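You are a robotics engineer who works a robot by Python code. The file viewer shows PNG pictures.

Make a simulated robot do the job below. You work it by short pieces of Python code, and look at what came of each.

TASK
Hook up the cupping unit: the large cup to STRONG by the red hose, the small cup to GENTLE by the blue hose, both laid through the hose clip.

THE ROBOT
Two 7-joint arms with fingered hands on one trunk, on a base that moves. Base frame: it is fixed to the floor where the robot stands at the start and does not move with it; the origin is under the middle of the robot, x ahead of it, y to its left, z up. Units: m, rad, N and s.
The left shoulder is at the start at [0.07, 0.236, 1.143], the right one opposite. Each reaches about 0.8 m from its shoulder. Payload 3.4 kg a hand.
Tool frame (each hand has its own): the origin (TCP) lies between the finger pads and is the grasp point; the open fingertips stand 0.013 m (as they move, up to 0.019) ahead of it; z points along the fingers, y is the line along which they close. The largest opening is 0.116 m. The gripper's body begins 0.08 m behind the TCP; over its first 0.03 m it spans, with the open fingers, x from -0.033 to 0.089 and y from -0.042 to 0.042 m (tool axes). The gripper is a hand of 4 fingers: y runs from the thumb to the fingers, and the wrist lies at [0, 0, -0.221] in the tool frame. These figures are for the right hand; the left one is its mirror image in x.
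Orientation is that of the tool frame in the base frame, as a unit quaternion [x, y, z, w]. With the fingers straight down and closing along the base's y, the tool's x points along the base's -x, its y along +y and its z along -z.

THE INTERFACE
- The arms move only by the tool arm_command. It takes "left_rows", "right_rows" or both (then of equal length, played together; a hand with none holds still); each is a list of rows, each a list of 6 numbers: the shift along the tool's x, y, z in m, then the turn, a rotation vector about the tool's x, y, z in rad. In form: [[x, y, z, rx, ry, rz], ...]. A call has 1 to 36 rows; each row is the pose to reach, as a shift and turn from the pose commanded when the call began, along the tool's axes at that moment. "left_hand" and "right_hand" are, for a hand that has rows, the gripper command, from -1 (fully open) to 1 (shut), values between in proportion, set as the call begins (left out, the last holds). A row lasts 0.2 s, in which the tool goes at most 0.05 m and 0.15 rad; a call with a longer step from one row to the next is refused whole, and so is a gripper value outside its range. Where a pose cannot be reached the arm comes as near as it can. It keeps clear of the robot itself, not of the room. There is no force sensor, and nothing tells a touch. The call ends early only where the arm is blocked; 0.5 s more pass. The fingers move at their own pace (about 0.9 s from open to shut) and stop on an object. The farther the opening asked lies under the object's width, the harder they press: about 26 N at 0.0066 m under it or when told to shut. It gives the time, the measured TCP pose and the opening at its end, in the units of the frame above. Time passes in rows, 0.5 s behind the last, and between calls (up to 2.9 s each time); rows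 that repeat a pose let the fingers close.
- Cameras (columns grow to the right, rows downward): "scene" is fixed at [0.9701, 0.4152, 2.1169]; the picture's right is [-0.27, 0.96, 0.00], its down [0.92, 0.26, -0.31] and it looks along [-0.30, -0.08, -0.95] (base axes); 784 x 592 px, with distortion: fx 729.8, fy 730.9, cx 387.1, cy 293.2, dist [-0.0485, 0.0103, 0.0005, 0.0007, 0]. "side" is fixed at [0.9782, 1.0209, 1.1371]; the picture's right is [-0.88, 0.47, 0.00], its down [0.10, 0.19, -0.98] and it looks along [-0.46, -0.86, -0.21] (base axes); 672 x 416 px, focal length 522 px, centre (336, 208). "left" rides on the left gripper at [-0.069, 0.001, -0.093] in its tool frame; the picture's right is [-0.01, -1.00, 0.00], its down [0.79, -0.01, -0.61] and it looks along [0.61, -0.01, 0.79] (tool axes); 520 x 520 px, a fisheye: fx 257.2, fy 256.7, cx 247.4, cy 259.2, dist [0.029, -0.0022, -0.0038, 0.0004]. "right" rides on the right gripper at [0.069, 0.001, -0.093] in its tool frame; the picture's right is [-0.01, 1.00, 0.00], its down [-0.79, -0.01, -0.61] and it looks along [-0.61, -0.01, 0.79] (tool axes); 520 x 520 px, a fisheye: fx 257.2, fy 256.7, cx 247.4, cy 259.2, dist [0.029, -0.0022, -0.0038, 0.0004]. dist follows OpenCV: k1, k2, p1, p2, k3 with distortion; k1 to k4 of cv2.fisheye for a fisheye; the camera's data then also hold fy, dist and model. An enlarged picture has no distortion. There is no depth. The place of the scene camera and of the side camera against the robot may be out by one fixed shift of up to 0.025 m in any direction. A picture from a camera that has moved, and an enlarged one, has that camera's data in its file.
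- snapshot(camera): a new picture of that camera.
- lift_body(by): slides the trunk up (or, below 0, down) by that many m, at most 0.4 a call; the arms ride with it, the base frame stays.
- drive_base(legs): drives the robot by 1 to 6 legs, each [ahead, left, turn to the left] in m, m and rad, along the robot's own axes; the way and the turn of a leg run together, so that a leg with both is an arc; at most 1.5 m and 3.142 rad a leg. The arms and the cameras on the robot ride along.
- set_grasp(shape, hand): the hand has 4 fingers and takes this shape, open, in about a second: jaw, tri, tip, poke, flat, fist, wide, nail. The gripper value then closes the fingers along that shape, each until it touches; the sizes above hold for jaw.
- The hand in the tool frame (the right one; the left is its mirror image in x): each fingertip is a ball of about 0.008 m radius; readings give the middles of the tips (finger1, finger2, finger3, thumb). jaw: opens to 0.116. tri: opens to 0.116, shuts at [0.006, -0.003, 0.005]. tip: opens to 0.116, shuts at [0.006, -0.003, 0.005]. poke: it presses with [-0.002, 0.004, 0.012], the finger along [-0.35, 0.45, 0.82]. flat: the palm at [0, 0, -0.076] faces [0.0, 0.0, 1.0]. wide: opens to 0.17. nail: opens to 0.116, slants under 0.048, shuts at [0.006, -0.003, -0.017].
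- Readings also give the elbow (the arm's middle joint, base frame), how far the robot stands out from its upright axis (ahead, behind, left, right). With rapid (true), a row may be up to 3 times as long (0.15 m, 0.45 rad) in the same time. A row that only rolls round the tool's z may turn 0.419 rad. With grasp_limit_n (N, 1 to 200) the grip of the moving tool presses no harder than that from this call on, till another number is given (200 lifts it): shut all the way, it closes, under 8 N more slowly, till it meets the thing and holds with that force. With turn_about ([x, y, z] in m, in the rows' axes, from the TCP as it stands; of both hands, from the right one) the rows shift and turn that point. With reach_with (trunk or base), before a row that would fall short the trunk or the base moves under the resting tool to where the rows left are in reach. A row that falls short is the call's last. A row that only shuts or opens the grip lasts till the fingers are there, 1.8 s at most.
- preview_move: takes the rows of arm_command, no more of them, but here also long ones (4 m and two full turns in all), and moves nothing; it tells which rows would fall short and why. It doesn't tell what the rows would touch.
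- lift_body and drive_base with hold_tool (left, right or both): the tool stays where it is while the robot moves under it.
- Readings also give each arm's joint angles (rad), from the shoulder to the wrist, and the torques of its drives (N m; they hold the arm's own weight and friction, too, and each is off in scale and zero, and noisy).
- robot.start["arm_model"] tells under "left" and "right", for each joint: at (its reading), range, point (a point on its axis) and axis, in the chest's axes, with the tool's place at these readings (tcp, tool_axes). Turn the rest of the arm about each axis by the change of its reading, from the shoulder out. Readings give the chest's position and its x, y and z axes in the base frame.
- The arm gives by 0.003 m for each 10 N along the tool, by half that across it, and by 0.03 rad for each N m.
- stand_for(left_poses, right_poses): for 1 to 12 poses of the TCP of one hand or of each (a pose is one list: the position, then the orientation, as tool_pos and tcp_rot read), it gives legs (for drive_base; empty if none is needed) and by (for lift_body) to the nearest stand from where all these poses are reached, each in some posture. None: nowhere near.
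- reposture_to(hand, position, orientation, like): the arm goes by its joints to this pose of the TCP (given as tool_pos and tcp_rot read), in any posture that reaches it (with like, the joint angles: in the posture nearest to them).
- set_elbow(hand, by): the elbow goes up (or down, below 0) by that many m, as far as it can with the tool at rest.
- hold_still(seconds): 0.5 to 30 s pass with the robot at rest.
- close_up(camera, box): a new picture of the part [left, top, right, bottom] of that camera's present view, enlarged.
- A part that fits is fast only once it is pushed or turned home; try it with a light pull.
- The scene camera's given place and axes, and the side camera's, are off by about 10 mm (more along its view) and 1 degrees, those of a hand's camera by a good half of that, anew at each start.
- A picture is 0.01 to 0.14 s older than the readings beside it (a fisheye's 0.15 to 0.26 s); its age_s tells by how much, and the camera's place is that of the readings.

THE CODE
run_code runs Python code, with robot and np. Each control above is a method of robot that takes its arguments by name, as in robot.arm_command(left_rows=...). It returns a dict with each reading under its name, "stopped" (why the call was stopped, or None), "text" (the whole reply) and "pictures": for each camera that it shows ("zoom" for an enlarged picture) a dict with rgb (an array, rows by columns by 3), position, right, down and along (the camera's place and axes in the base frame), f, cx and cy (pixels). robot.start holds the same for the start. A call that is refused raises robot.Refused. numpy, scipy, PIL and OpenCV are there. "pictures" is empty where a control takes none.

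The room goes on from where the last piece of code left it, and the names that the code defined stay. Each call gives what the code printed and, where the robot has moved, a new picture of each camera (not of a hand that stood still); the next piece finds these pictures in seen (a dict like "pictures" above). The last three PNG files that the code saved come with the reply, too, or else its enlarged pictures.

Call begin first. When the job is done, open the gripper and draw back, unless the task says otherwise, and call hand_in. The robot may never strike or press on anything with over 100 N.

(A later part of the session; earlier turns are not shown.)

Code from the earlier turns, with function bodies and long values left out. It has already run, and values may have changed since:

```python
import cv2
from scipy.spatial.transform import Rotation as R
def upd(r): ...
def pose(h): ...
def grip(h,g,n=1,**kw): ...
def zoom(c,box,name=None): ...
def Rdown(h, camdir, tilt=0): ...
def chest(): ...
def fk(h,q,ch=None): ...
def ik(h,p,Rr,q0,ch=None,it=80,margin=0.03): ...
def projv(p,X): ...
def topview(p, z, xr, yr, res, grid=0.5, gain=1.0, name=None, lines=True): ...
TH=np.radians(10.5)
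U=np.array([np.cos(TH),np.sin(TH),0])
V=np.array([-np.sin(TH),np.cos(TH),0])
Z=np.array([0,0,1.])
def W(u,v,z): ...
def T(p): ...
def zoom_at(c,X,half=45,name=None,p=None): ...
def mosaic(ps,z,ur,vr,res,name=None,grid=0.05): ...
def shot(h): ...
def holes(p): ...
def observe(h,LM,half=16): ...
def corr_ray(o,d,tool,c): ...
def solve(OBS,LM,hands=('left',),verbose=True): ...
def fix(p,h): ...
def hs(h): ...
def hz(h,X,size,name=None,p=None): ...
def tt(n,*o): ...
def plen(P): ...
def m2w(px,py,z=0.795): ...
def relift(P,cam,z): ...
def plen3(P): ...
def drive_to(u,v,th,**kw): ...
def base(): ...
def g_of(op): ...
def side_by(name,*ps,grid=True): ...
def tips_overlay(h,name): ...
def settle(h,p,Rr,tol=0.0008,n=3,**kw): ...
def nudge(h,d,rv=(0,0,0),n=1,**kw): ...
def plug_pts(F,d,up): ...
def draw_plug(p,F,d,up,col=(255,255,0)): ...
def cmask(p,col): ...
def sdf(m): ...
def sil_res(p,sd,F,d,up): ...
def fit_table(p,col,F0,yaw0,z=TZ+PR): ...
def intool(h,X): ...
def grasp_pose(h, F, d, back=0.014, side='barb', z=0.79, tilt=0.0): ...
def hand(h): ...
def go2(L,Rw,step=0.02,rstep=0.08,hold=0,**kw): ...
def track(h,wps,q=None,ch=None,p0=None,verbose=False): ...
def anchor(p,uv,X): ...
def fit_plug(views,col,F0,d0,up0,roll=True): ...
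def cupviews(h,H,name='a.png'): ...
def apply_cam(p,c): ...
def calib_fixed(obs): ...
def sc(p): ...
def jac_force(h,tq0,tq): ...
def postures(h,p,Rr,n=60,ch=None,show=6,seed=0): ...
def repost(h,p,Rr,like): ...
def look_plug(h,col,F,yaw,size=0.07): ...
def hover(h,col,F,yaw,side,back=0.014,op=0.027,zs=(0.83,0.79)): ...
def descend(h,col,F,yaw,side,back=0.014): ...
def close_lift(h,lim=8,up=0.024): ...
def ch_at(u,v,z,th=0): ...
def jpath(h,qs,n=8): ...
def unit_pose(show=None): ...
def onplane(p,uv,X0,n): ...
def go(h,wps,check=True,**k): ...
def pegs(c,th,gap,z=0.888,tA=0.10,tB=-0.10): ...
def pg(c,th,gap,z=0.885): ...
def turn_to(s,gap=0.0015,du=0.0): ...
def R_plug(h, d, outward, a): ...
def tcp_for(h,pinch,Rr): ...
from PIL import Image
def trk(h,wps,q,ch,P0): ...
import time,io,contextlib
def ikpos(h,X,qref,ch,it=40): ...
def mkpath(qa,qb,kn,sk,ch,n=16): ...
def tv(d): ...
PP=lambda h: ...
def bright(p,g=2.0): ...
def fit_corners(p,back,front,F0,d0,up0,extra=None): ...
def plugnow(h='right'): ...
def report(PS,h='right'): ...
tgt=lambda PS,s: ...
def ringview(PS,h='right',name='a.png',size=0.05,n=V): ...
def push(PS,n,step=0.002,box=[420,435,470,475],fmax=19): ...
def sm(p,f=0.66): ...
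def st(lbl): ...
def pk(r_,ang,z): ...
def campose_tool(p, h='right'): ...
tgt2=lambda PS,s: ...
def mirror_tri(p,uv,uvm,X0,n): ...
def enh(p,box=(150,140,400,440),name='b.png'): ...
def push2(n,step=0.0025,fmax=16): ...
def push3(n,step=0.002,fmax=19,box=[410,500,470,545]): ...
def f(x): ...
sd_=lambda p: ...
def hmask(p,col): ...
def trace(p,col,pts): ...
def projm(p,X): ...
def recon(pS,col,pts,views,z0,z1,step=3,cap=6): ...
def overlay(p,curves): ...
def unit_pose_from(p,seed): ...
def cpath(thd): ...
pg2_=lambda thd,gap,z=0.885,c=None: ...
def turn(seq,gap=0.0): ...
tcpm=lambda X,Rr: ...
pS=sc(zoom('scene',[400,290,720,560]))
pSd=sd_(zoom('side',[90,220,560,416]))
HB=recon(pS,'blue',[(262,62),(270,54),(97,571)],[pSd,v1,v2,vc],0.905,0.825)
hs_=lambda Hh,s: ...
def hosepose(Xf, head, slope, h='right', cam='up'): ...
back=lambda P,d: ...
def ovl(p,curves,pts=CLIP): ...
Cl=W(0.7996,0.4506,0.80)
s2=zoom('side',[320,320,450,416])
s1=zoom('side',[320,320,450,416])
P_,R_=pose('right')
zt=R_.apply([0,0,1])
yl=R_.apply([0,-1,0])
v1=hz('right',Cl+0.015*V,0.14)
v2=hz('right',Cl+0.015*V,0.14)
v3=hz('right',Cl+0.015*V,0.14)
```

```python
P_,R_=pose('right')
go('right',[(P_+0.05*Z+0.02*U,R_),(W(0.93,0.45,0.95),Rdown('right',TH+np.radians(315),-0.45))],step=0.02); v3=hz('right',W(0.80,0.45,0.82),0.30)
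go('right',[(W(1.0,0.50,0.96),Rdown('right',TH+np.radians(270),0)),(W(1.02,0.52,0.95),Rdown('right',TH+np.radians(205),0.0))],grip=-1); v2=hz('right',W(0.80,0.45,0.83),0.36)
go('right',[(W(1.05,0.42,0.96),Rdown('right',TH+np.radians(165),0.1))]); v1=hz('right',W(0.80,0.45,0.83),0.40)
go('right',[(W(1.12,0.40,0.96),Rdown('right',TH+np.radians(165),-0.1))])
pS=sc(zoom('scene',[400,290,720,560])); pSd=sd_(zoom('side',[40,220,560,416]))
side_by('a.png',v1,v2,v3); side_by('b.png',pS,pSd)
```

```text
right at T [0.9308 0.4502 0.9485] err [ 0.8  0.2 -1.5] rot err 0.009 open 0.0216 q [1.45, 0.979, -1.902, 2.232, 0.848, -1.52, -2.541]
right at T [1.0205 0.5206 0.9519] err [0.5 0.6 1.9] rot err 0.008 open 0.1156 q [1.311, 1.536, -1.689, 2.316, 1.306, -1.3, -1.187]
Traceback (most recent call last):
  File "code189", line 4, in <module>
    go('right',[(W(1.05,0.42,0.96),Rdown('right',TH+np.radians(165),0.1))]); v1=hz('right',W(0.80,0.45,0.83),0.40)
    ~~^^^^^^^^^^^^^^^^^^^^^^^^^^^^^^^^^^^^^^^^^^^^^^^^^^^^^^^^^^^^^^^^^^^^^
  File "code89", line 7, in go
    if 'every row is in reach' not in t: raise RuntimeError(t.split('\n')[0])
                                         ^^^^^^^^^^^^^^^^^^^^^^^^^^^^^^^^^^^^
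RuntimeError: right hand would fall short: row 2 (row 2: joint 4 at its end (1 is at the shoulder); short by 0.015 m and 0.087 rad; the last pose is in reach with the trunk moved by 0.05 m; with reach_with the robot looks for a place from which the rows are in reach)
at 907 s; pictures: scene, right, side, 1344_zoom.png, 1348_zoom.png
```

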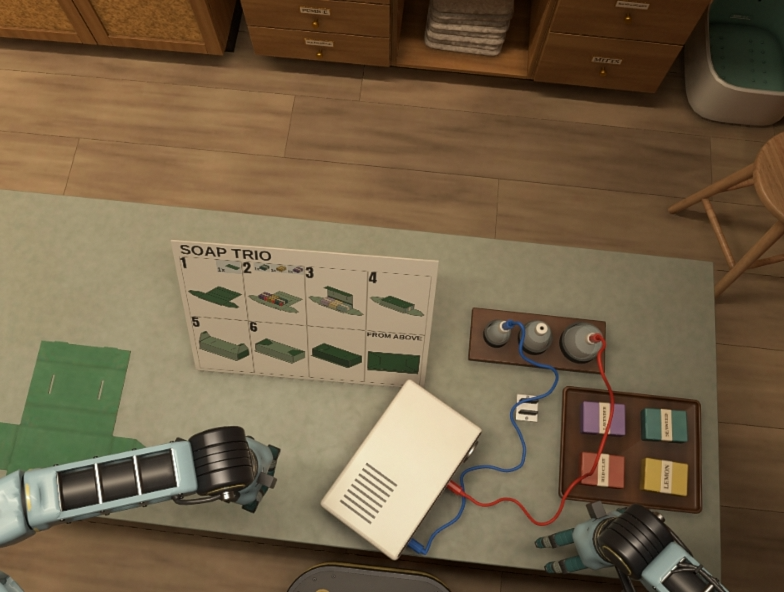

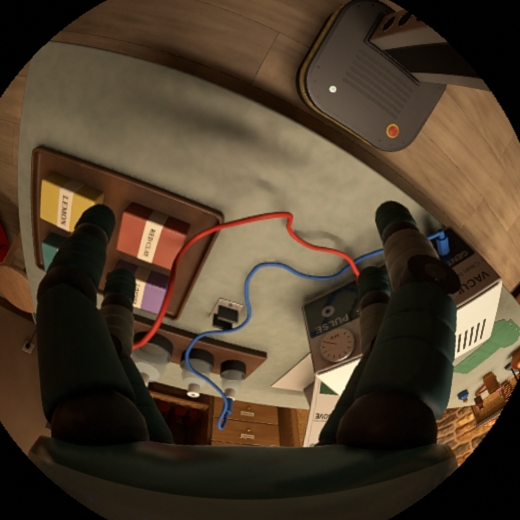

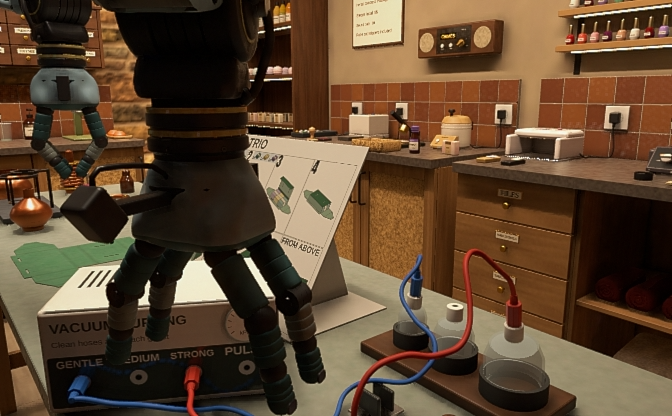

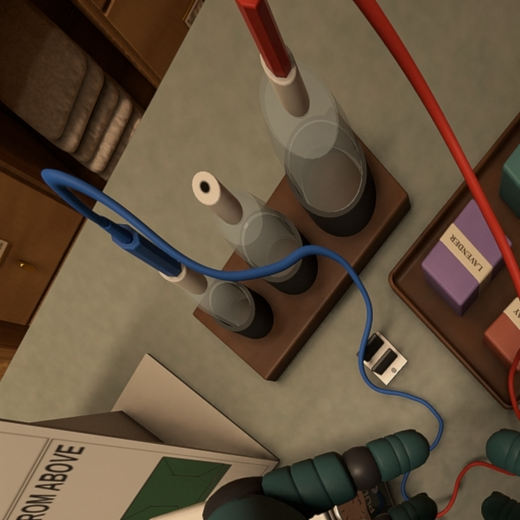

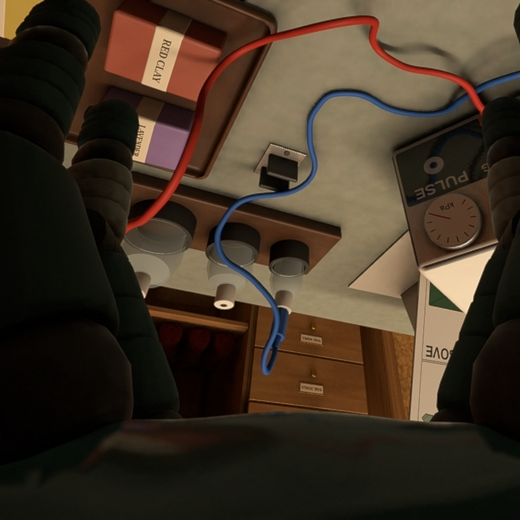

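```python
upd(robot.lift_body(by=0.07,hold_tool='both'))
go('right',[(W(1.05,0.42,0.95),Rdown('right',TH+np.radians(165),0.0))]); v1=hz('right',W(0.80,0.45,0.83),0.40)
go('right',[(W(1.13,0.38,0.95),Rdown('right',TH+np.radians(165),-0.15))])
pS=sc(zoom('scene',[400,290,720,560])); pSd=sd_(zoom('side',[40,220,560,416]))
side_by('a.png',v1,v2,v3); side_by('b.png',pS,pSd)
```

```text
right at T [1.0503 0.4171 0.947 ] err [ 0.3 -2.9 -3. ] rot err 0.003 open 0.1156 q [1.197, 1.157, -1.873, 2.323, 0.991, -1.23, -0.016]
right at T [1.1304 0.3796 0.9527] err [ 0.4 -0.4  2.7] rot err 0.004 open 0.1156 q [1.112, 1.103, -1.89, 2.457, 1.004, -1.288, 0.141]
at 912 s; pictures: scene, right, side, a.png, b.png
```

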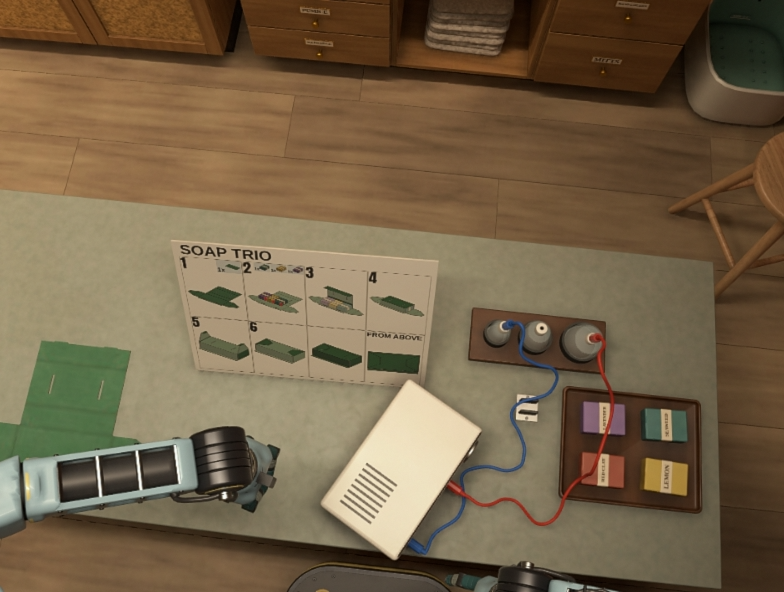

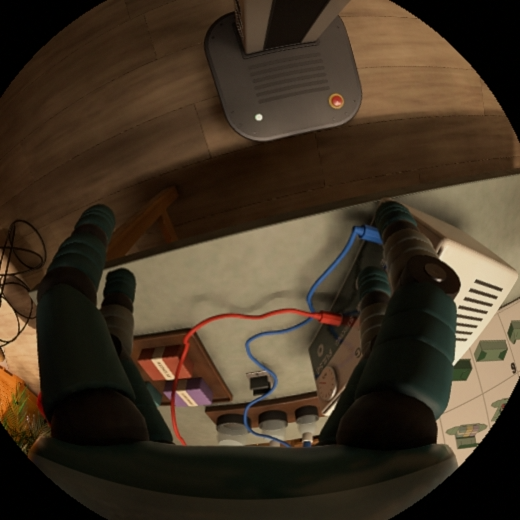

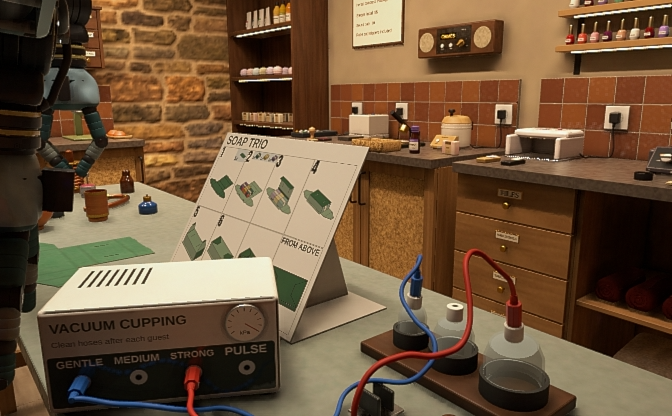

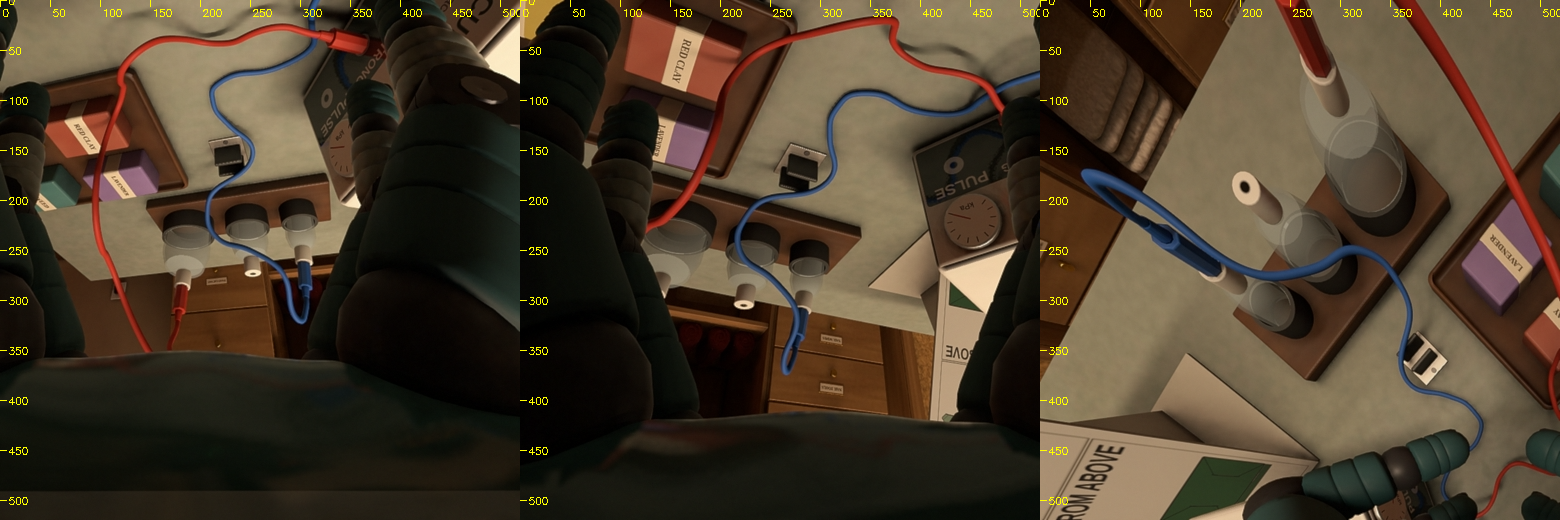

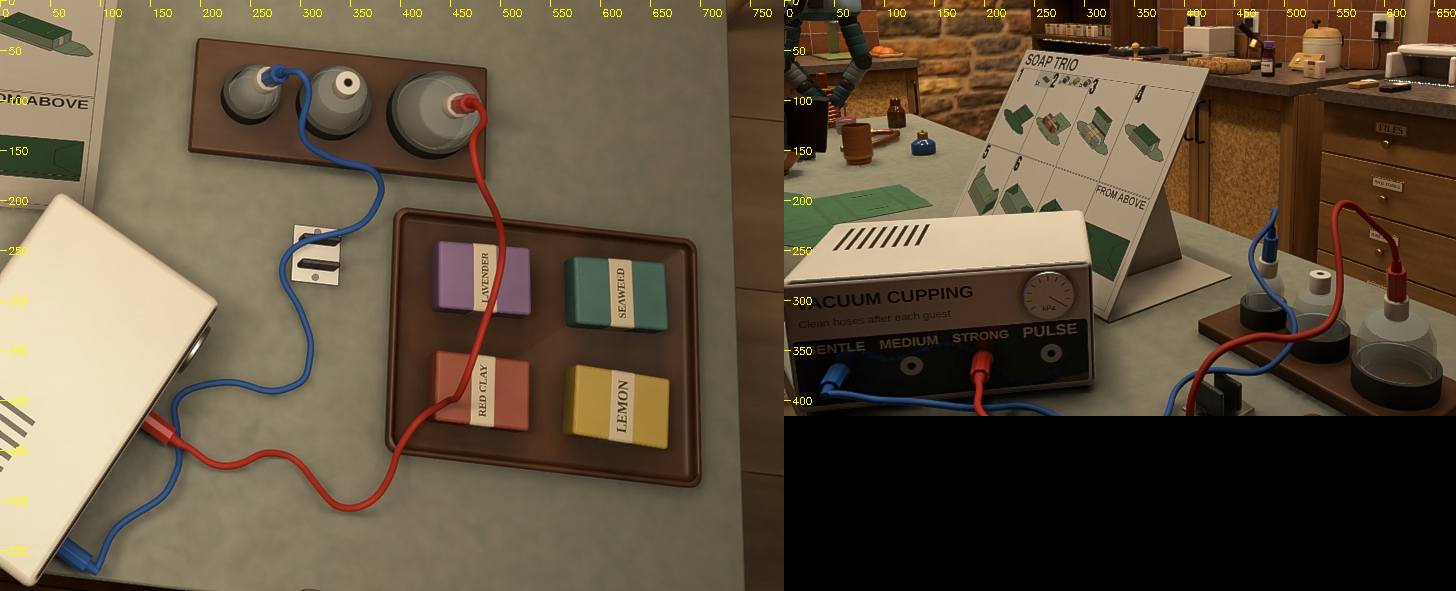

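```python
HB1=HB.copy()
HB=recon(pS,'blue',[(270,76),(285,70),(95,571)],[pSd,v1,v2,v3],0.905,0.825)
HR=recon(pS,'red',[(468,103),(174,437)],[pSd,v1,v2],0.915,0.825)
print(len(HB)*0.005,len(HR)*0.005)
for Hh in (HB,HR):
    for i in range(0,len(Hh),4): print(i//2,np.round(T(Hh[i]),3),end=' | ')
    print()
side_by('a.png',overlay(pS,[HB,HR]),overlay(pSd,[HB,HR])); side_by('b.png',overlay(v1,[HB,HR]),overlay(v2,[HB,HR]),overlay(v3,[HB,HR]))
import os,glob; print(os.cpu_count()); 
for m in ('numba','jax','torch','mujoco'):
    try: __import__(m); print(m,'ok')
    except Exception as e: print(m,'no')
```

```text
0.705 0.7000000000000001
0 [0.677 0.389 0.895] | 2 [0.677 0.397 0.908] | 4 [0.683 0.406 0.923] | 6 [0.7   0.413 0.922] | 8 [0.711 0.413 0.907] | 10 [0.727 0.416 0.898] | 12 [0.733 0.429 0.884] | 14 [0.737 0.446 0.874] | 16 [0.738 0.464 0.866] | 18 [0.742 0.481 0.858] | 20 [0.754 0.488 0.845] | 22 [0.765 0.486 0.829] | 24 [0.778 0.475 0.819] | 26 [0.786 0.457 0.816] | 28 [0.791 0.439 0.81 ] | 30 [0.8   0.425 0.8  ] | 32 [0.817 0.418 0.795] | 34 [0.833 0.426 0.786] | 36 [0.85  0.436 0.79 ] | 38 [0.866 0.444 0.783] | 40 [0.886 0.446 0.783] | 42 [0.904 0.44  0.784] | 44 [0.914 0.423 0.788] | 46 [0.916 0.404 0.791] | 48 [0.913 0.384 0.791] | 50 [0.915 0.365 0.789] | 52 [0.923 0.347 0.787] | 54 [0.939 0.337 0.786] | 56 [0.956 0.341 0.796] | 58 [0.974 0.341 0.805] | 60 [0.991 0.339 0.814] | 62 [1.008 0.33  0.819] | 64 [1.021 0.315 0.817] | 66 [1.033 0.299 0.816] | 68 [1.049 0.289 0.821] | 70 [1.067 0.283 0.825] | 
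0 [0.69  0.543 0.913] | 2 [0.699 0.546 0.93 ] | 4 [0.71  0.544 0.946] | 6 [0.721 0.538 0.962] | 8 [0.734 0.53  0.975] | 10 [0.752 0.529 0.98 ] | 12 [0.765 0.536 0.97 ] | 14 [0.773 0.546 0.954] | 16 [0.782 0.556 0.94 ] | 18 [0.796 0.563 0.928] | 20 [0.812 0.566 0.918] | 22 [0.831 0.564 0.912] | 24 [0.847 0.561 0.909] | 26 [0.865 0.554 0.913] | 28 [0.883 0.548 0.917] | 30 [0.9   0.544 0.908] | 32 [0.91  0.544 0.891] | 34 [0.914 0.544 0.871] | 36 [0.914 0.545 0.851] | 38 [0.916 0.544 0.831] | 40 [0.923 0.537 0.814] | 42 [0.937 0.525 0.81 ] | 44 [0.953 0.515 0.817] | 46 [0.967 0.508 0.829] | 48 [0.981 0.501 0.841] | 50 [0.995 0.488 0.849] | 52 [1.003 0.471 0.847] | 54 [0.998 0.459 0.832] | 56 [0.988 0.451 0.817] | 58 [0.975 0.441 0.807] | 60 [0.967 0.424 0.808] | 62 [0.969 0.405 0.813] | 64 [0.977 0.39  0.823] | 66 [0.98  0.371 0.826] | 68 [0.974 0.353 0.832] | 
2
numba no
jax no
torch no
mujoco ok
at 912 s; pictures: a.png, b.png
```

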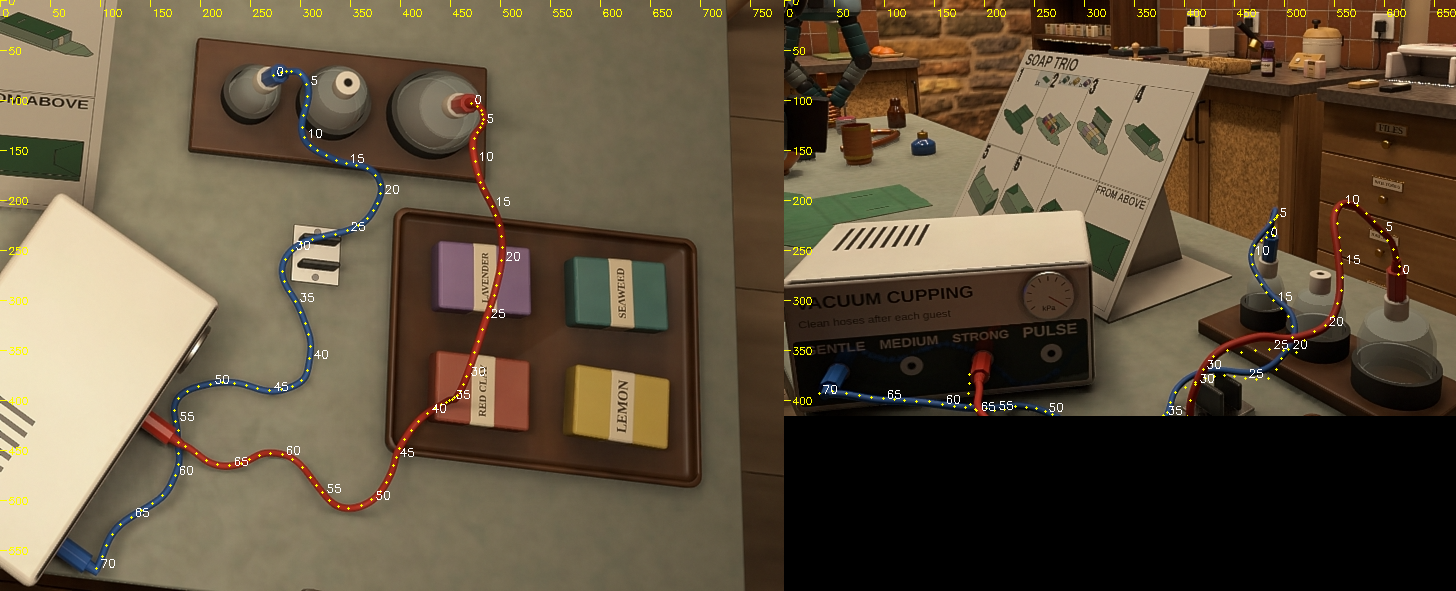

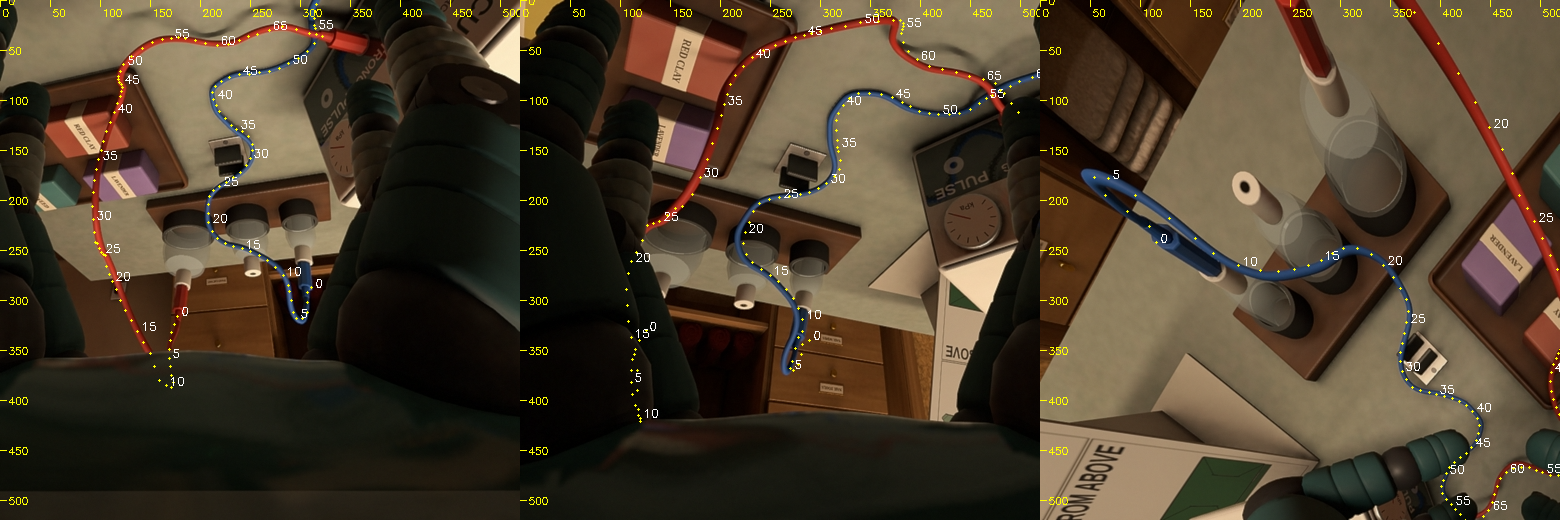

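```python
ps=robot.start['pictures']
def topmap(p,z,ur,vr,res):
    us=np.arange(*ur,res); vs=np.arange(*vr,res); G=us[:,None,None]*U+vs[None,:,None]*V+z*Z
    d=G-np.array(p['position']); c=np.stack([d@np.array(p['right']),d@np.array(p['down']),d@np.array(p['along'])],-1); f=p['f']; fy=p.get('fy',f); m=p.get('model')
    if m=='fisheye':
        r=np.hypot(c[...,0],c[...,1]); t=np.arctan2(r,c[...,2]); k=p['dist']; td=t*(1+k[0]*t**2+k[1]*t**4+k[2]*t**6+k[3]*t**8); x=c[...,0]*td/r; y=c[...,1]*td/r
    else:
        x=c[...,0]/c[...,2]; y=c[...,1]/c[...,2]
        if m=='radial':
            k1,k2,p1,p2,k3=p['dist']; r2=x*x+y*y; s=1+k1*r2+k2*r2*r2; x,y=x*s+2*p1*x*y+p2*(r2+2*x*x), y*s+p1*(r2+2*y*y)+2*p2*x*y
    return cv2.remap(np.asarray(p['rgb']).astype('uint8'),(f*x+p['cx']).astype('f4'),(fy*y+p['cy']).astype('f4'),cv2.INTER_CUBIC)
ims=[topmap(p,0.785,(0.46,0.60),(-0.2,0.55),0.0005) for p in (sc(ps['scene']),ps['left'],ps['right'])]
q={'rgb':np.vstack(ims)}; side_by('a.png',q)
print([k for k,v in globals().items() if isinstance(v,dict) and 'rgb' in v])
```

```text
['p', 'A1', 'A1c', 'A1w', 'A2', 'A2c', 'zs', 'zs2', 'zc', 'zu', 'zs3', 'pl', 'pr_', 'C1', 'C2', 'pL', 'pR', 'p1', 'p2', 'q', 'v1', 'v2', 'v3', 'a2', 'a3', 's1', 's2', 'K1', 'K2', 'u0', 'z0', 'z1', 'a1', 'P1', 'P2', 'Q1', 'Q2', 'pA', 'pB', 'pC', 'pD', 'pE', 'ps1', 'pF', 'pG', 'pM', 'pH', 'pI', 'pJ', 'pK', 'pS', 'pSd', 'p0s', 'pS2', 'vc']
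at 912 s; pictures: a.png
```

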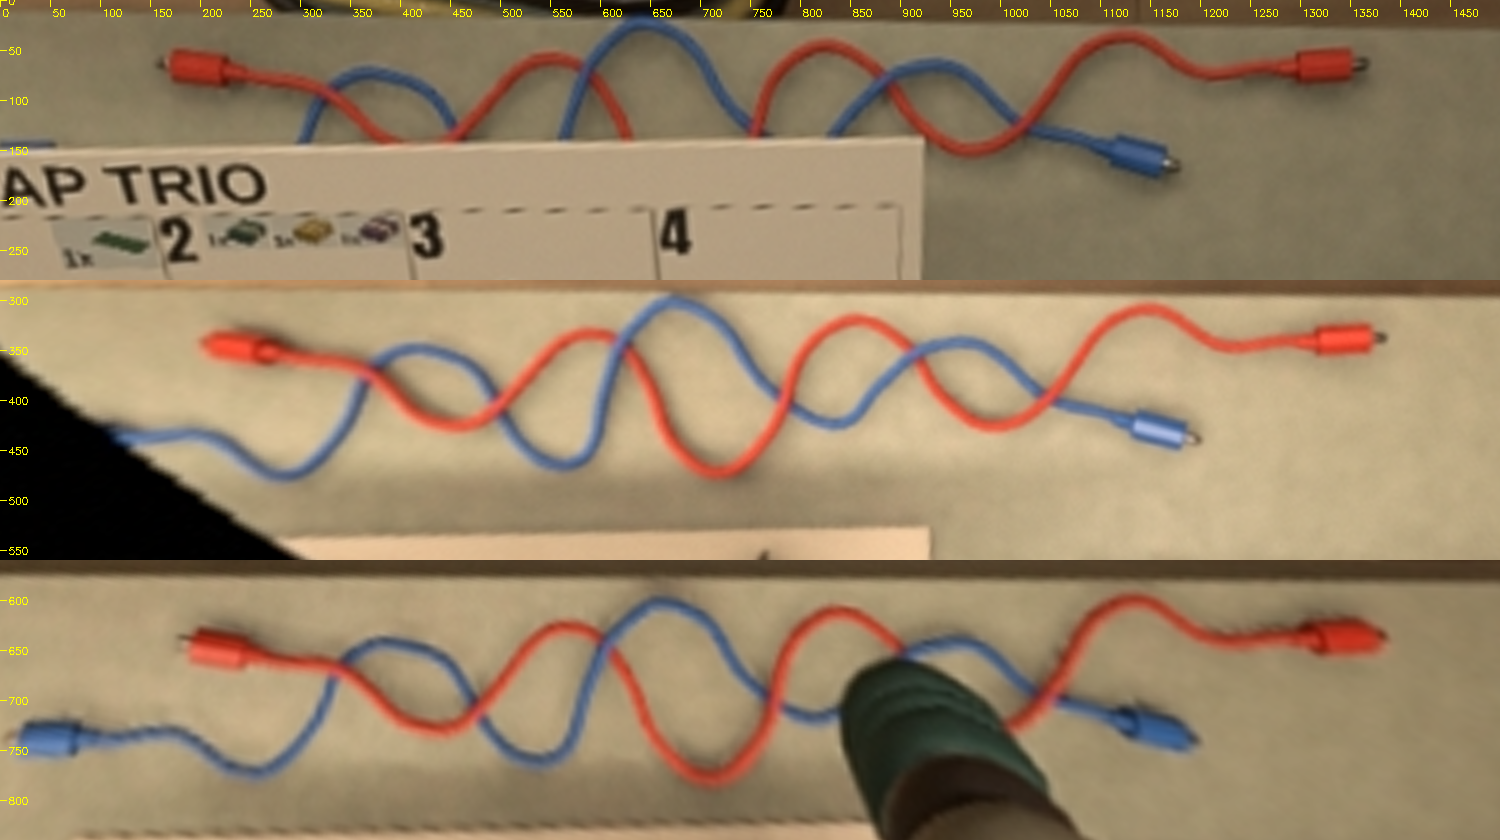

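```python
from scipy.interpolate import splprep,splev
redpx=[(1314,342),(1275,344),(1240,347),(1212,340),(1185,322),(1150,308),(1115,317),(1090,340),(1068,375),(1045,403),(1020,421),(990,427),(960,417),(935,390),(915,358),(888,330),(855,320),(822,332),(800,358),(788,392),(772,432),(750,460),(718,472),(688,460),(665,425),(650,385),(628,348),(595,333),(562,340),(532,368),(502,403),(478,422),(452,426),(422,417),(396,392),(372,372),(340,362),(305,358),(278,355)]
bluepx=[(1115,418),(1085,411),(1055,403),(1030,385),(1005,360),(982,345),(955,342),(925,351),(895,368),(872,392),(852,415),(830,424),(803,414),(778,396),(750,365),(728,332),(700,309),(672,302),(645,316),(622,350),(608,392),(600,432),(587,457),(562,465),(535,453),(512,425),(492,392),(468,365),(440,351),(412,348),(383,361),(365,385),(350,420),(330,450),(305,472),(280,476),(252,463),(225,443),(195,435),(160,438),(128,438)]
NS=35; LS=0.02
def restang(px):
    a=np.array(px,float)*0.0005; tck,_=splprep(a.T,s=len(a)*0.0004**2); P=np.array(splev(np.linspace(0,1,2000),tck)).T
    s=np.r_[0,np.cumsum(np.linalg.norm(np.diff(P,axis=0),axis=1))]; sn=np.linspace(0,s[-1],NS+1); Q=np.array([np.interp(sn,s,P[:,i]) for i in(0,1)]).T
    ph=np.unwrap(np.arctan2(*np.diff(Q,axis=0).T[::-1])); print('len',round(s[-1],3)); return np.r_[0,np.diff(ph)]
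K0={'red':restang(redpx),'blue':restang(bluepx)}
def skew(v):
    S=np.zeros(v.shape[:-1]+(3,3)); S[...,0,1]=-v[...,2];S[...,0,2]=v[...,1];S[...,1,0]=v[...,2];S[...,1,2]=-v[...,0];S[...,2,0]=-v[...,1];S[...,2,1]=v[...,0]; return S
def boxes(thd=61,c=(0.937,0.235),clip=True):
    B=[((0.8,0.4,0.68),(1,1,0.1),0)]
    if clip: B+=[((0.7890,0.4506,0.79),(0.00225,0.0154,0.018),0),((0.8101,0.4506,0.79),(0.00225,0.0154,0.018),0),((0.7996,0.4506,0.78),(0.024,0.02,0.003),0)]
    B+=[((c[0],c[1],0.84),(0.075,0.125,0.065),np.radians(thd)),((0.854,0.632,0.78),(0.101,0.123,0.015),0),((0.805,0.57,0.79),(0.027,0.037,0.03),0),((0.895,0.57,0.79),(0.027,0.037,0.03),0),((0.678,0.458,0.78),(0.048,0.122,0.012),0),((0.671,0.452,0.8),(0.024,0.024,0.05),0),((0.674,0.535,0.8),(0.032,0.032,0.05),0)]
    C=np.array([b[0] for b in B]); Hh=np.array([b[1] for b in B]); A=R.from_rotvec([[0,0,b[2]] for b in B]).as_matrix(); return C,Hh,A
class Rod:
    def __init__(s,col,root,ax,end,w=400,mu=0.6,gj=0.75,ktw=0.0,kroot=1.0,l=0.0197):
        s.Q0=R.from_rotvec(np.c_[np.zeros((NS,2)),K0[col]]).as_matrix(); s.root=np.array(root,float); s.end=np.array(end,float); s.w=w; s.mu=mu; s.l=l
        s.K=np.tile([gj,1,1.],(NS,1))/l; s.K[0]=np.array([ktw,kroot,kroot])/l; s.ax=np.array(ax,float)/np.linalg.norm(ax); s.B=boxes(); s.ktw=ktw
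        s.fr=np.array([1/3,2/3,1.]); s.seg=np.repeat(np.arange(NS),3); s.sp=(s.seg+np.tile(s.fr,NS))*l; s.mask=(np.arange(NS)[None,:]<=s.seg[:,None]); s.anc=None
    def init(s,P,roll):
        sl=np.r_[0,np.cumsum(np.linalg.norm(np.diff(P,axis=0),axis=1))]; sn=np.linspace(0,sl[-1],NS+1); X=np.array([np.interp(sn,sl,P[:,i]) for i in range(3)]).T
        t=np.diff(X,axis=0); t/=np.linalg.norm(t,axis=1)[:,None]; Rm=R.align_vectors([t[0]],[[1,0,0]])[0]*R.from_rotvec([roll,0,0]); Rs=[]
        for i in range(NS):
            if i: Rm=R.align_vectors([t[i]],[t[i-1]])[0]*Rm
            Rs.append(Rm.as_matrix())
        s.Rm=np.array(Rs); s.setroot(); s.anc=None; s.fk()
        sn=s.sp/s.sp[-1]*sl[-1]; s.G=np.array([np.interp(sn,sl,P[:,i]) for i in range(3)]).T
    def setroot(s):
        t=s.Rm[0][:,0]; a=np.cross(t,s.ax); n=np.linalg.norm(a); s.Rp=R.from_rotvec(a/max(n,1e-9)*np.arctan2(n,t@s.ax)).as_matrix()@s.Rm[0]
    def fk(s):
        d=s.Rm[:,:,0]*s.l; s.X=s.root+np.r_[np.zeros((1,3)),np.cumsum(d,0)]; s.P=s.X[s.seg]+d[s.seg]*np.tile(s.fr,NS)[:,None]
    def step(s,guide=None,damp=300,mx=0.003,fric=True):
        if s.ktw==0: s.setroot()
        P=s.P; n=len(P); F=np.zeros((n,3)); Wm=np.zeros((n,3,3)); I=np.eye(3); F[:,2]-=s.w*s.l/3; Wm+=damp*I
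        F[-1]+=3e6*(s.end-P[-1]); Wm[-1]+=3e6*I
        if guide is not None:
            k,G=guide; F+=k[:,None]*(G-P); Wm+=k[:,None,None]*I
        C,Hh,A=s.B; q=np.einsum('oji,poj->poi',A,P[:,None]-C); dd=np.abs(q)-Hh; o=np.maximum(dd,0); no=np.linalg.norm(o,axis=2); ins=no==0
        g=np.where(ins[...,None],dd==dd.max(2,keepdims=True),o/np.maximum(no,1e-12)[...,None])*np.sign(q); nrm=np.einsum('oij,poj->poi',A,g); pen=0.00265-np.where(ins,dd.max(2),no)
        kc=1.5e5; eps=0.0003; sg=1/(1+np.exp(-np.clip(pen/eps*3,-40,40))); N=kc*np.logaddexp(0,np.clip(pen/eps*3,-40,1e3))*eps/3; N[pen<-0.002]=0
        F+=(N[...,None]*nrm).sum(1); nn=nrm[...,:,None]*nrm[...,None,:]; Wm+=((kc*np.maximum(sg,0.05*(pen>-0.001)))[...,None,None]*nn).sum(1)
        if s.anc is None: s.anc=np.repeat(P[:,None],len(C),1)
        if fric:
            dx=s.anc-P[:,None]; dx-=(dx*nrm).sum(2,keepdims=True)*nrm; dl=np.linalg.norm(dx,axis=2); kt=1e5; lim=s.mu*N/kt; sc_=np.minimum(1,lim/np.maximum(dl,1e-12)); dx*=sc_[...,None]
            s.anc=P[:,None]+dx; F+=kt*dx.sum(1); Wm+=((kt*np.minimum(1,lim/np.maximum(dl,2e-4)))[...,None,None]*(I-nn)).sum(1)
        else: s.anc=None
        s.N=N; s.F=F
        J=(-skew(P[:,None]-s.X[None,:-1])*s.mask[...,None,None]).transpose(0,2,1,3).reshape(n,3,3*NS)
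        Jf=J.reshape(3*n,-1); Hs=Jf.T@(Wm@J).reshape(3*n,-1); b=Jf.T@F.ravel()
        Par=np.concatenate([s.Rp[None],s.Rm[:-1]]); e=R.from_matrix((Par@s.Q0).transpose(0,2,1)@s.Rm).as_rotvec(); D=(I+0.5*skew(e))@s.Rm.transpose(0,2,1); s.e=e
        b-=np.einsum('iab,ia->ib',D,s.K*e).ravel(); Hb=np.einsum('iab,ia,iac->ibc',D,s.K+8,D)
        for i in range(NS): Hs[3*i:3*i+3,3*i:3*i+3]+=Hb[i]
        dq=np.linalg.solve(Hs,b); m=np.linalg.norm(J@dq,axis=1).max(); dq=dq.reshape(NS,3); f=min(1,mx/max(m,1e-12),0.15/max(1e-9,np.abs(dq).max()))
        dR=R.from_rotvec(dq*f).as_matrix(); Acc=I; 
        for i in range(NS): Acc=Acc@dR[i]; s.Rm[i]=Acc@s.Rm[i]
        s.fk(); return m
    def E(s): return 0.5*(s.K*s.e**2).sum()
TT=lambda P: np.c_[P@U,P@V,P[:,2]]
obs={'blue':(TT(HB),(0.678,0.391,0.901),(0.12,0.13,1),(1.066,0.284,0.825)),'red':(TT(HR),(0.689,0.543,0.915),(0.15,0.07,1),(0.973,0.346,0.825))}
t0=time.time(); fit={}
for col,(Pq,root,ax,end) in obs.items():
    best=None
    for roll in np.arange(0,6.28,1.57):
        rd=Rod(col,root,ax,end); rd.init(Pq,roll); k=np.full(len(rd.P),5e3)
        for i in range(120): rd.step((k,rd.G),fric=False)
        err=np.sqrt(((rd.P-rd.G)**2).sum(1).mean()); tot=rd.E()+0.5*5e3*((rd.P-rd.G)**2).sum(); print(col,round(roll,1),'rms',round(err*1000,1),'E',round(rd.E(),1),round(tot,1))
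        if best is None or tot<best[0]: best=(tot,rd)
    fit[col]=best[1]
print(time.time()-t0)
for col in fit: print(col,np.round(fit[col].e.T,2))
```

```text
len 0.678
len 0.658
blue 0.0 rms 8.2 E 44.6 62.2
blue 1.6 rms 8.2 E 44.6 62.2
blue 3.1 rms 8.2 E 44.6 62.2
blue 4.7 rms 8.2 E 44.6 62.2
red 0.0 rms 5.6 E 21.8 30.1
red 1.6 rms 5.4 E 21.8 29.4
red 3.1 rms 5.6 E 21.5 29.9
red 4.7 rms 5.6 E 21.5 29.9
5.386587381362915
blue [[-0.   -0.1  -0.28 -0.28 -0.08 -0.01 -0.   -0.02  0.02  0.1   0.11  0.11  0.11  0.1   0.05 -0.03 -0.07 -0.08 -0.08 -0.04  0.03  0.03  0.03  0.04
   0.07  0.07  0.04  0.01  0.01  0.02  0.01 -0.01 -0.01  0.   -0.  ]
 [-0.25 -0.4  -0.42 -0.35 -0.27 -0.13 -0.02  0.05  0.08  0.04  0.02  0.01  0.01  0.03  0.08  0.09  0.07  0.05  0.04  0.06  0.05  0.   -0.03 -0.05
  -0.03  0.01  0.05  0.06  0.05  0.02 -0.02 -0.03 -0.02 -0.01 -0.01]
 [ 0.01  0.36  0.49  0.31  0.12  0.04  0.01  0.02  0.03  0.07  0.16  0.24  0.26  0.23  0.17  0.08  0.01 -0.04 -0.08 -0.11 -0.09  0.02  0.12  0.17
   0.16  0.1  -0.   -0.08 -0.1  -0.11 -0.1  -0.08 -0.08 -0.07 -0.04]]
red [[-0.   -0.01 -0.1  -0.14 -0.08  0.    0.03  0.04  0.02 -0.01 -0.05 -0.07 -0.07 -0.06 -0.03  0.02  0.06  0.06  0.05 -0.01 -0.09 -0.12 -0.11 -0.11
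  -0.09 -0.01  0.09  0.13  0.12  0.06  0.01  0.    0.    0.   -0.  ]
 [-0.23 -0.22 -0.18 -0.12 -0.12 -0.1  -0.06 -0.04 -0.05 -0.05 -0.04 -0.01 -0.   -0.02 -0.05 -0.05 -0.04 -0.04 -0.06 -0.08 -0.07  0.    0.03  0.01
  -0.05 -0.1  -0.11 -0.1  -0.1  -0.1  -0.06 -0.02 -0.    0.    0.01]
 [-0.17 -0.16 -0.16 -0.18 -0.2  -0.18 -0.12 -0.09 -0.1  -0.11 -0.1  -0.04  0.03  0.09  0.11  0.1   0.06  0.02 -0.02 -0.05 -0.05  0.02  0.05  0.04
   0.   -0.09 -0.18 -0.15 -0.03  0.1   0.18  0.11 -0.07 -0.18 -0.15]]
at 912 s; pictures: none, as the robot has not moved
```

```python
from scipy.spatial import cKDTree
import copy
def dense(P):
    sl=np.r_[0,np.cumsum(np.linalg.norm(np.diff(P,axis=0),axis=1))]; sn=np.arange(0,sl[-1],0.0005); return np.array([np.interp(sn,sl,P[:,i]) for i in range(3)]).T
def icp(rd,Pq,k,n,fric=False):
    D=dense(Pq); tr=cKDTree(D)
    for i in range(n): d,j=tr.query(rd.P); rd.step((np.full(len(rd.P),k),D[j]),fric=fric)
    return np.sqrt((tr.query(rd.P)[0]**2).mean())
t0=time.time()
for col in ('blue','red'):
    Pq=obs[col][0]
    for kroot in (1.0,):
      for w in (0,150,300,600,1200):
        rd=copy.deepcopy(fit[col]); rd.w=w; rd.l=0.0195; rd.K[0,1:]=kroot/rd.l; rd.fk()
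        e1=icp(rd,Pq,2e4,60); Eg=rd.E(); e2=icp(rd,Pq,2e3,60,True); e3=icp(rd,Pq,0.,150,True)
        print(col,'kroot',kroot,'w',w,'rms',np.round(np.array([e1,e2,e3])*1000,1),'E',round(Eg,1),'endF',np.round(3e6*(rd.end-rd.P[-1])))
print(time.time()-t0)
```

```text
blue kroot 1.0 w 0 rms [  3.2   6.  119.2] E 40.7 endF [20. -8. -4.]
blue kroot 1.0 w 150 rms [ 3.2  5.9 77.9] E 40.6 endF [-6.  7. 38.]
blue kroot 1.0 w 300 rms [ 3.2  5.9 47.7] E 40.6 endF [-11.  -3.  37.]
blue kroot 1.0 w 600 rms [ 3.2  5.9 37.7] E 40.5 endF [15. -9. 69.]
blue kroot 1.0 w 1200 rms [ 3.3  6.1 16.6] E 40.4 endF [ 96. -63. 145.]
red kroot 1.0 w 0 rms [ 2.8  5.5 92. ] E 25.4 endF [ -8.  -1. -12.]
red kroot 1.0 w 150 rms [ 2.8  5.5 28.7] E 25.3 endF [-14.   9.  33.]
red kroot 1.0 w 300 rms [ 2.8  5.6 24.4] E 25.3 endF [-4. 23. 53.]
red kroot 1.0 w 600 rms [ 2.8  5.7 13.4] E 25.3 endF [-32.  33.  67.]
red kroot 1.0 w 1200 rms [ 2.8  6.4 40.1] E 25.2 endF [-42. -53. 127.]
16.950535774230957
at 912 s; pictures: none, as the robot has not moved
```

```python
t0=time.time(); keep={}
for col in ('blue','red'):
    Pq=obs[col][0]
    for kroot in (0.02,0.3,2.0):
      for w in (600,900,1400):
        rd=copy.deepcopy(fit[col]); rd.w=w; rd.l=0.0197; rd.K[0,1:]=kroot/rd.l; rd.fk()
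        e1=icp(rd,Pq,2e4,40); e2=icp(rd,Pq,2e3,40,True); e3=icp(rd,Pq,0.,150,True); keep[col,kroot,w]=rd
        print(col,'kroot',kroot,'w',w,'rms',np.round(np.array([e1,e2,e3])*1000,1))
print(time.time()-t0)
def plot3(curves,name='a.png',B=None):
    im=np.full((900,1100,3),255,'uint8'); S=1500
    top=lambda X:(int((X[1]-0.2)*S),int((X[0]-0.6)*S)); sid=lambda X:(int(560+0+(0.0+(1.08-X[2])*0)*S+(X[2]-0.76)*S+100),int((X[0]-0.6)*S))
    C,Hh,A=B or boxes()
    for c,h,a in list(zip(C,Hh,A))[1:]:
        cs=[c+a@(h*[i,j,0]) for i,j in((1,1),(1,-1),(-1,-1),(-1,1))]; cv2.polylines(im,[np.array([top(x) for x in cs])],True,(150,150,150),1)
    cv2.line(im,sid([0.6,0,0.78]),sid([1.1,0,0.78]),(0,0,0),1); cv2.rectangle(im,sid([0.7868,0,0.78]),sid([0.8124,0,0.808]),(120,120,120),1)
    for P,col,th in curves:
        for f in(top,sid): cv2.polylines(im,[np.array([f(x) for x in P])],False,col,th,cv2.LINE_AA)
    Image.fromarray(im[:760]).save(name)
plot3([(obs['blue'][0],(0,0,255),3),(obs['red'][0],(255,0,0),3),(keep['blue',0.02,900].X,(0,180,255),1),(keep['blue',2.0,900].X,(0,160,0),1),(keep['red',0.02,600].X,(255,160,0),1),(keep['red',2.0,600].X,(160,0,160),1)])
```

```text
blue kroot 0.02 w 600 rms [ 3.9  8.5 24.6]
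blue kroot 0.02 w 900 rms [ 3.9  8.7 24.1]
blue kroot 0.02 w 1400 rms [ 4.   9.  25.3]
blue kroot 0.3 w 600 rms [ 3.6  7.  17. ]
blue kroot 0.3 w 900 rms [ 3.6  7.2 16. ]
blue kroot 0.3 w 1400 rms [ 3.7  7.5 16.1]
blue kroot 2.0 w 600 rms [ 3.3  6.1 39.4]
blue kroot 2.0 w 900 rms [ 3.3  6.1 24.9]
blue kroot 2.0 w 1400 rms [ 3.4  6.2 16.9]
red kroot 0.02 w 600 rms [ 2.9  7.2 53.2]
red kroot 0.02 w 900 rms [ 2.9  7.6 53.8]
red kroot 0.02 w 1400 rms [ 2.9  8.7 55.1]
red kroot 0.3 w 600 rms [ 2.8  6.4 42.5]
red kroot 0.3 w 900 rms [ 2.9  6.8 44.4]
red kroot 0.3 w 1400 rms [ 2.9  7.5 48.9]
red kroot 2.0 w 600 rms [ 2.9  5.8 11.9]
red kroot 2.0 w 900 rms [ 2.9  6.  17.3]
red kroot 2.0 w 1400 rms [ 2.9  6.6 39.9]
25.726842641830444
at 912 s; pictures: a.png
```

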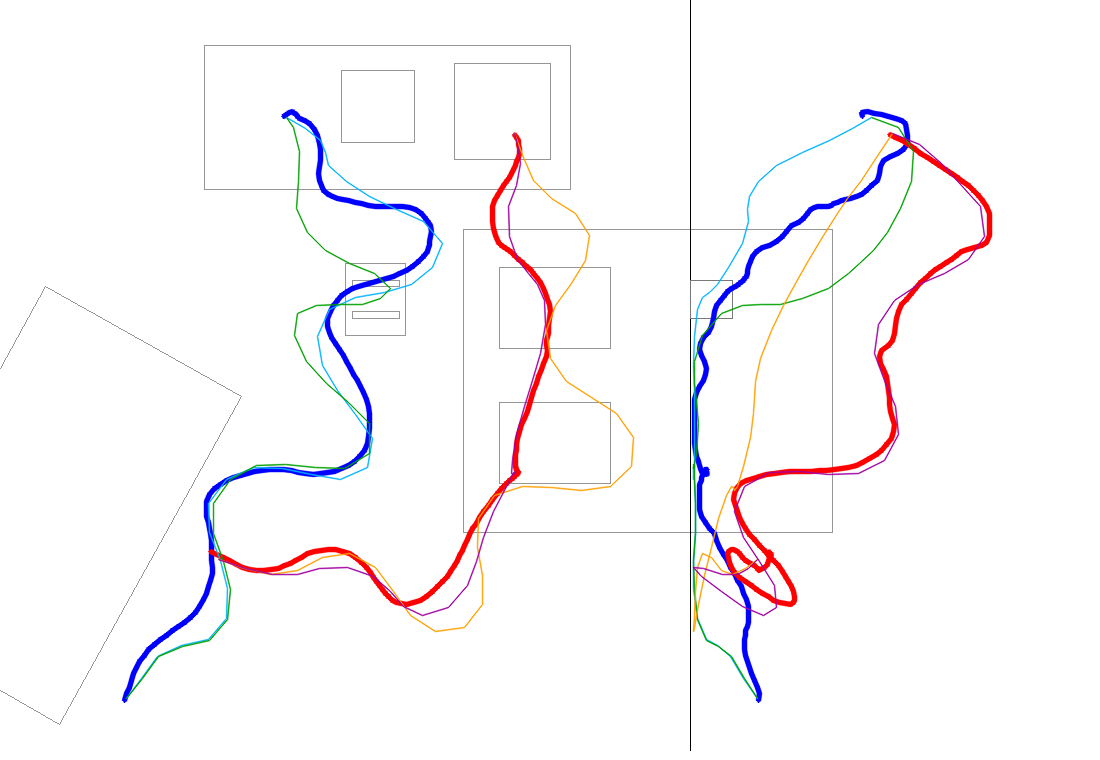

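```python
def ends(thd,c):
    th=np.radians(thd); n=np.array([np.cos(th),np.sin(th),0]); t=np.array([-n[1],n[0],0]); C=np.array([c[0],c[1],0.825])
    return {'red':C+0.112*n+0.0275*t,'blue':C+0.112*n-0.0876*t}
POSE={90:(0.9307,0.2125),61:(0.937,0.235),26:(0.924,0.266)}
def setunit(rd,col,thd,n=40):
    e0=rd.end.copy(); e1=ends(thd,POSE[thd])[col]
    for i in range(n):
        f=(i+1)/n; rd.end=e0+(e1-e0)*f; rd.B=boxes(61+(thd-61)*f,np.array(POSE[61])*(1-f)+np.array(POSE[thd])*f); rd.step(); rd.step()
def inslot(rd):
    P=dense(rd.X); m=(np.abs(P[:,0]-0.7996)<0.0085)&(np.abs(P[:,1]-0.4506)<0.0154)
    if not m.any(): return 'out'
    i=np.where(m)[0]; return 's %.0f-%.0f v %.3f-%.3f z %.3f-%.3f'%(i[0]/20,i[-1]/20,P[i[0],1],P[i[-1],1],P[i[0],2],P[i[-1],2])
def place(rd,s0,sgn=1,n=50):
    ia=np.argmin(abs(rd.sp-(s0-0.02))); ib=np.argmin(abs(rd.sp-(s0+0.02))); k=np.zeros(len(rd.P)); k[[ia,ib]]=3e5
    a0,b0=rd.P[ia].copy(),rd.P[ib].copy(); h=(rd.sp[ib]-rd.sp[ia])/2*0.97; m0=(a0+b0)/2; d0=(b0-a0)/np.linalg.norm(b0-a0); d1=np.array([0,-sgn,0.]); Q=R.align_vectors([d1],[d0])[0].as_rotvec()
    m1=np.array([0.7996,0.4506,0.83]); G=rd.P.copy()
    for i in range(n+25):
        f=min(1,(i+1)/n); m=m0+(m1-m0)*f+[0,0,0.02*np.sin(np.pi*f)-0.043*max(0,i+1-n)/25]; d=R.from_rotvec(Q*f).apply(d0); G[ia]=m-h*d; G[ib]=m+h*d
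        rd.step((k,G),mx=0.006); 
        if i<n: rd.step((k,G),mx=0.006)
    for i in range(30): rd.step((k,G))
    return np.round((k[:,None]*(G-rd.P)).sum(0))
def settle_(rd,n=150):
    for i in range(n): m=rd.step()
    return m
t0=time.time(); sim={}
base_r=copy.deepcopy(keep['red',2.0,600]); base_r.mu=0.5
for thd in (61,26):
    b=copy.deepcopy(base_r)
    if thd!=61: setunit(b,'red',thd)
    for s0 in (0.25,0.30,0.35,0.40,0.45):
        rd=copy.deepcopy(b); F=place(rd,s0); a=inslot(rd); m=settle_(rd); sim['red',thd,s0]=rd; print(thd,s0,'F',F,'|',a,'->',inslot(rd),round(m*1000,2),flush=True)
print(time.time()-t0)
```

```text
61 0.25 F [ 536. -235. -828.] | s 23-27 v 0.466-0.435 z 0.789-0.787 -> s 24-27 v 0.466-0.442 z 0.870-0.858 0.04
61 0.3 F [  70. -233. -781.] | s 29-32 v 0.466-0.436 z 0.788-0.786 -> s 26-28 v 0.436-0.435 z 0.892-0.878 0.06
61 0.35 F [ 210.  -63. -168.] | s 33-36 v 0.466-0.435 z 0.787-0.787 -> s 36-39 v 0.466-0.435 z 0.811-0.797 0.17
61 0.4 F [   53.  -121. -1111.] | s 38-42 v 0.466-0.435 z 0.788-0.787 -> s 38-41 v 0.452-0.436 z 0.813-0.785 0.89
61 0.45 F [-328.  186.   85.] | s 43-46 v 0.466-0.435 z 0.786-0.787 -> s 43-46 v 0.466-0.435 z 0.785-0.786 0.16
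26 0.25 F [ 500. -257. -818.] | s 23-27 v 0.466-0.435 z 0.789-0.787 -> s 25-26 v 0.466-0.463 z 0.870-0.868 0.04
26 0.3 F [ -33. -155. -743.] | s 29-32 v 0.466-0.435 z 0.788-0.786 -> s 25-27 v 0.447-0.450 z 0.892-0.882 0.04
26 0.35 F [-110.  -86. -111.] | s 33-36 v 0.466-0.435 z 0.787-0.787 -> s 34-37 v 0.466-0.435 z 0.795-0.793 0.0
26 0.4 F [-508.  -91. -429.] | s 38-42 v 0.466-0.435 z 0.788-0.786 -> s 37-42 v 0.466-0.436 z 0.809-0.786 0.04
26 0.45 F [-6468.  1583. -1926.] | s 43-44 v 0.466-0.454 z 0.788-0.790 -> s 42-43 v 0.466-0.459 z 0.789-0.789 3.14
19.011324405670166
at 912 s; pictures: none, as the robot has not moved
```

```python
import inspect
r=robot.snapshot(camera='scene')
print(r['text'][:1500])
```

```text
taken
at 912 s; pictures: none, as the robot has not moved
```

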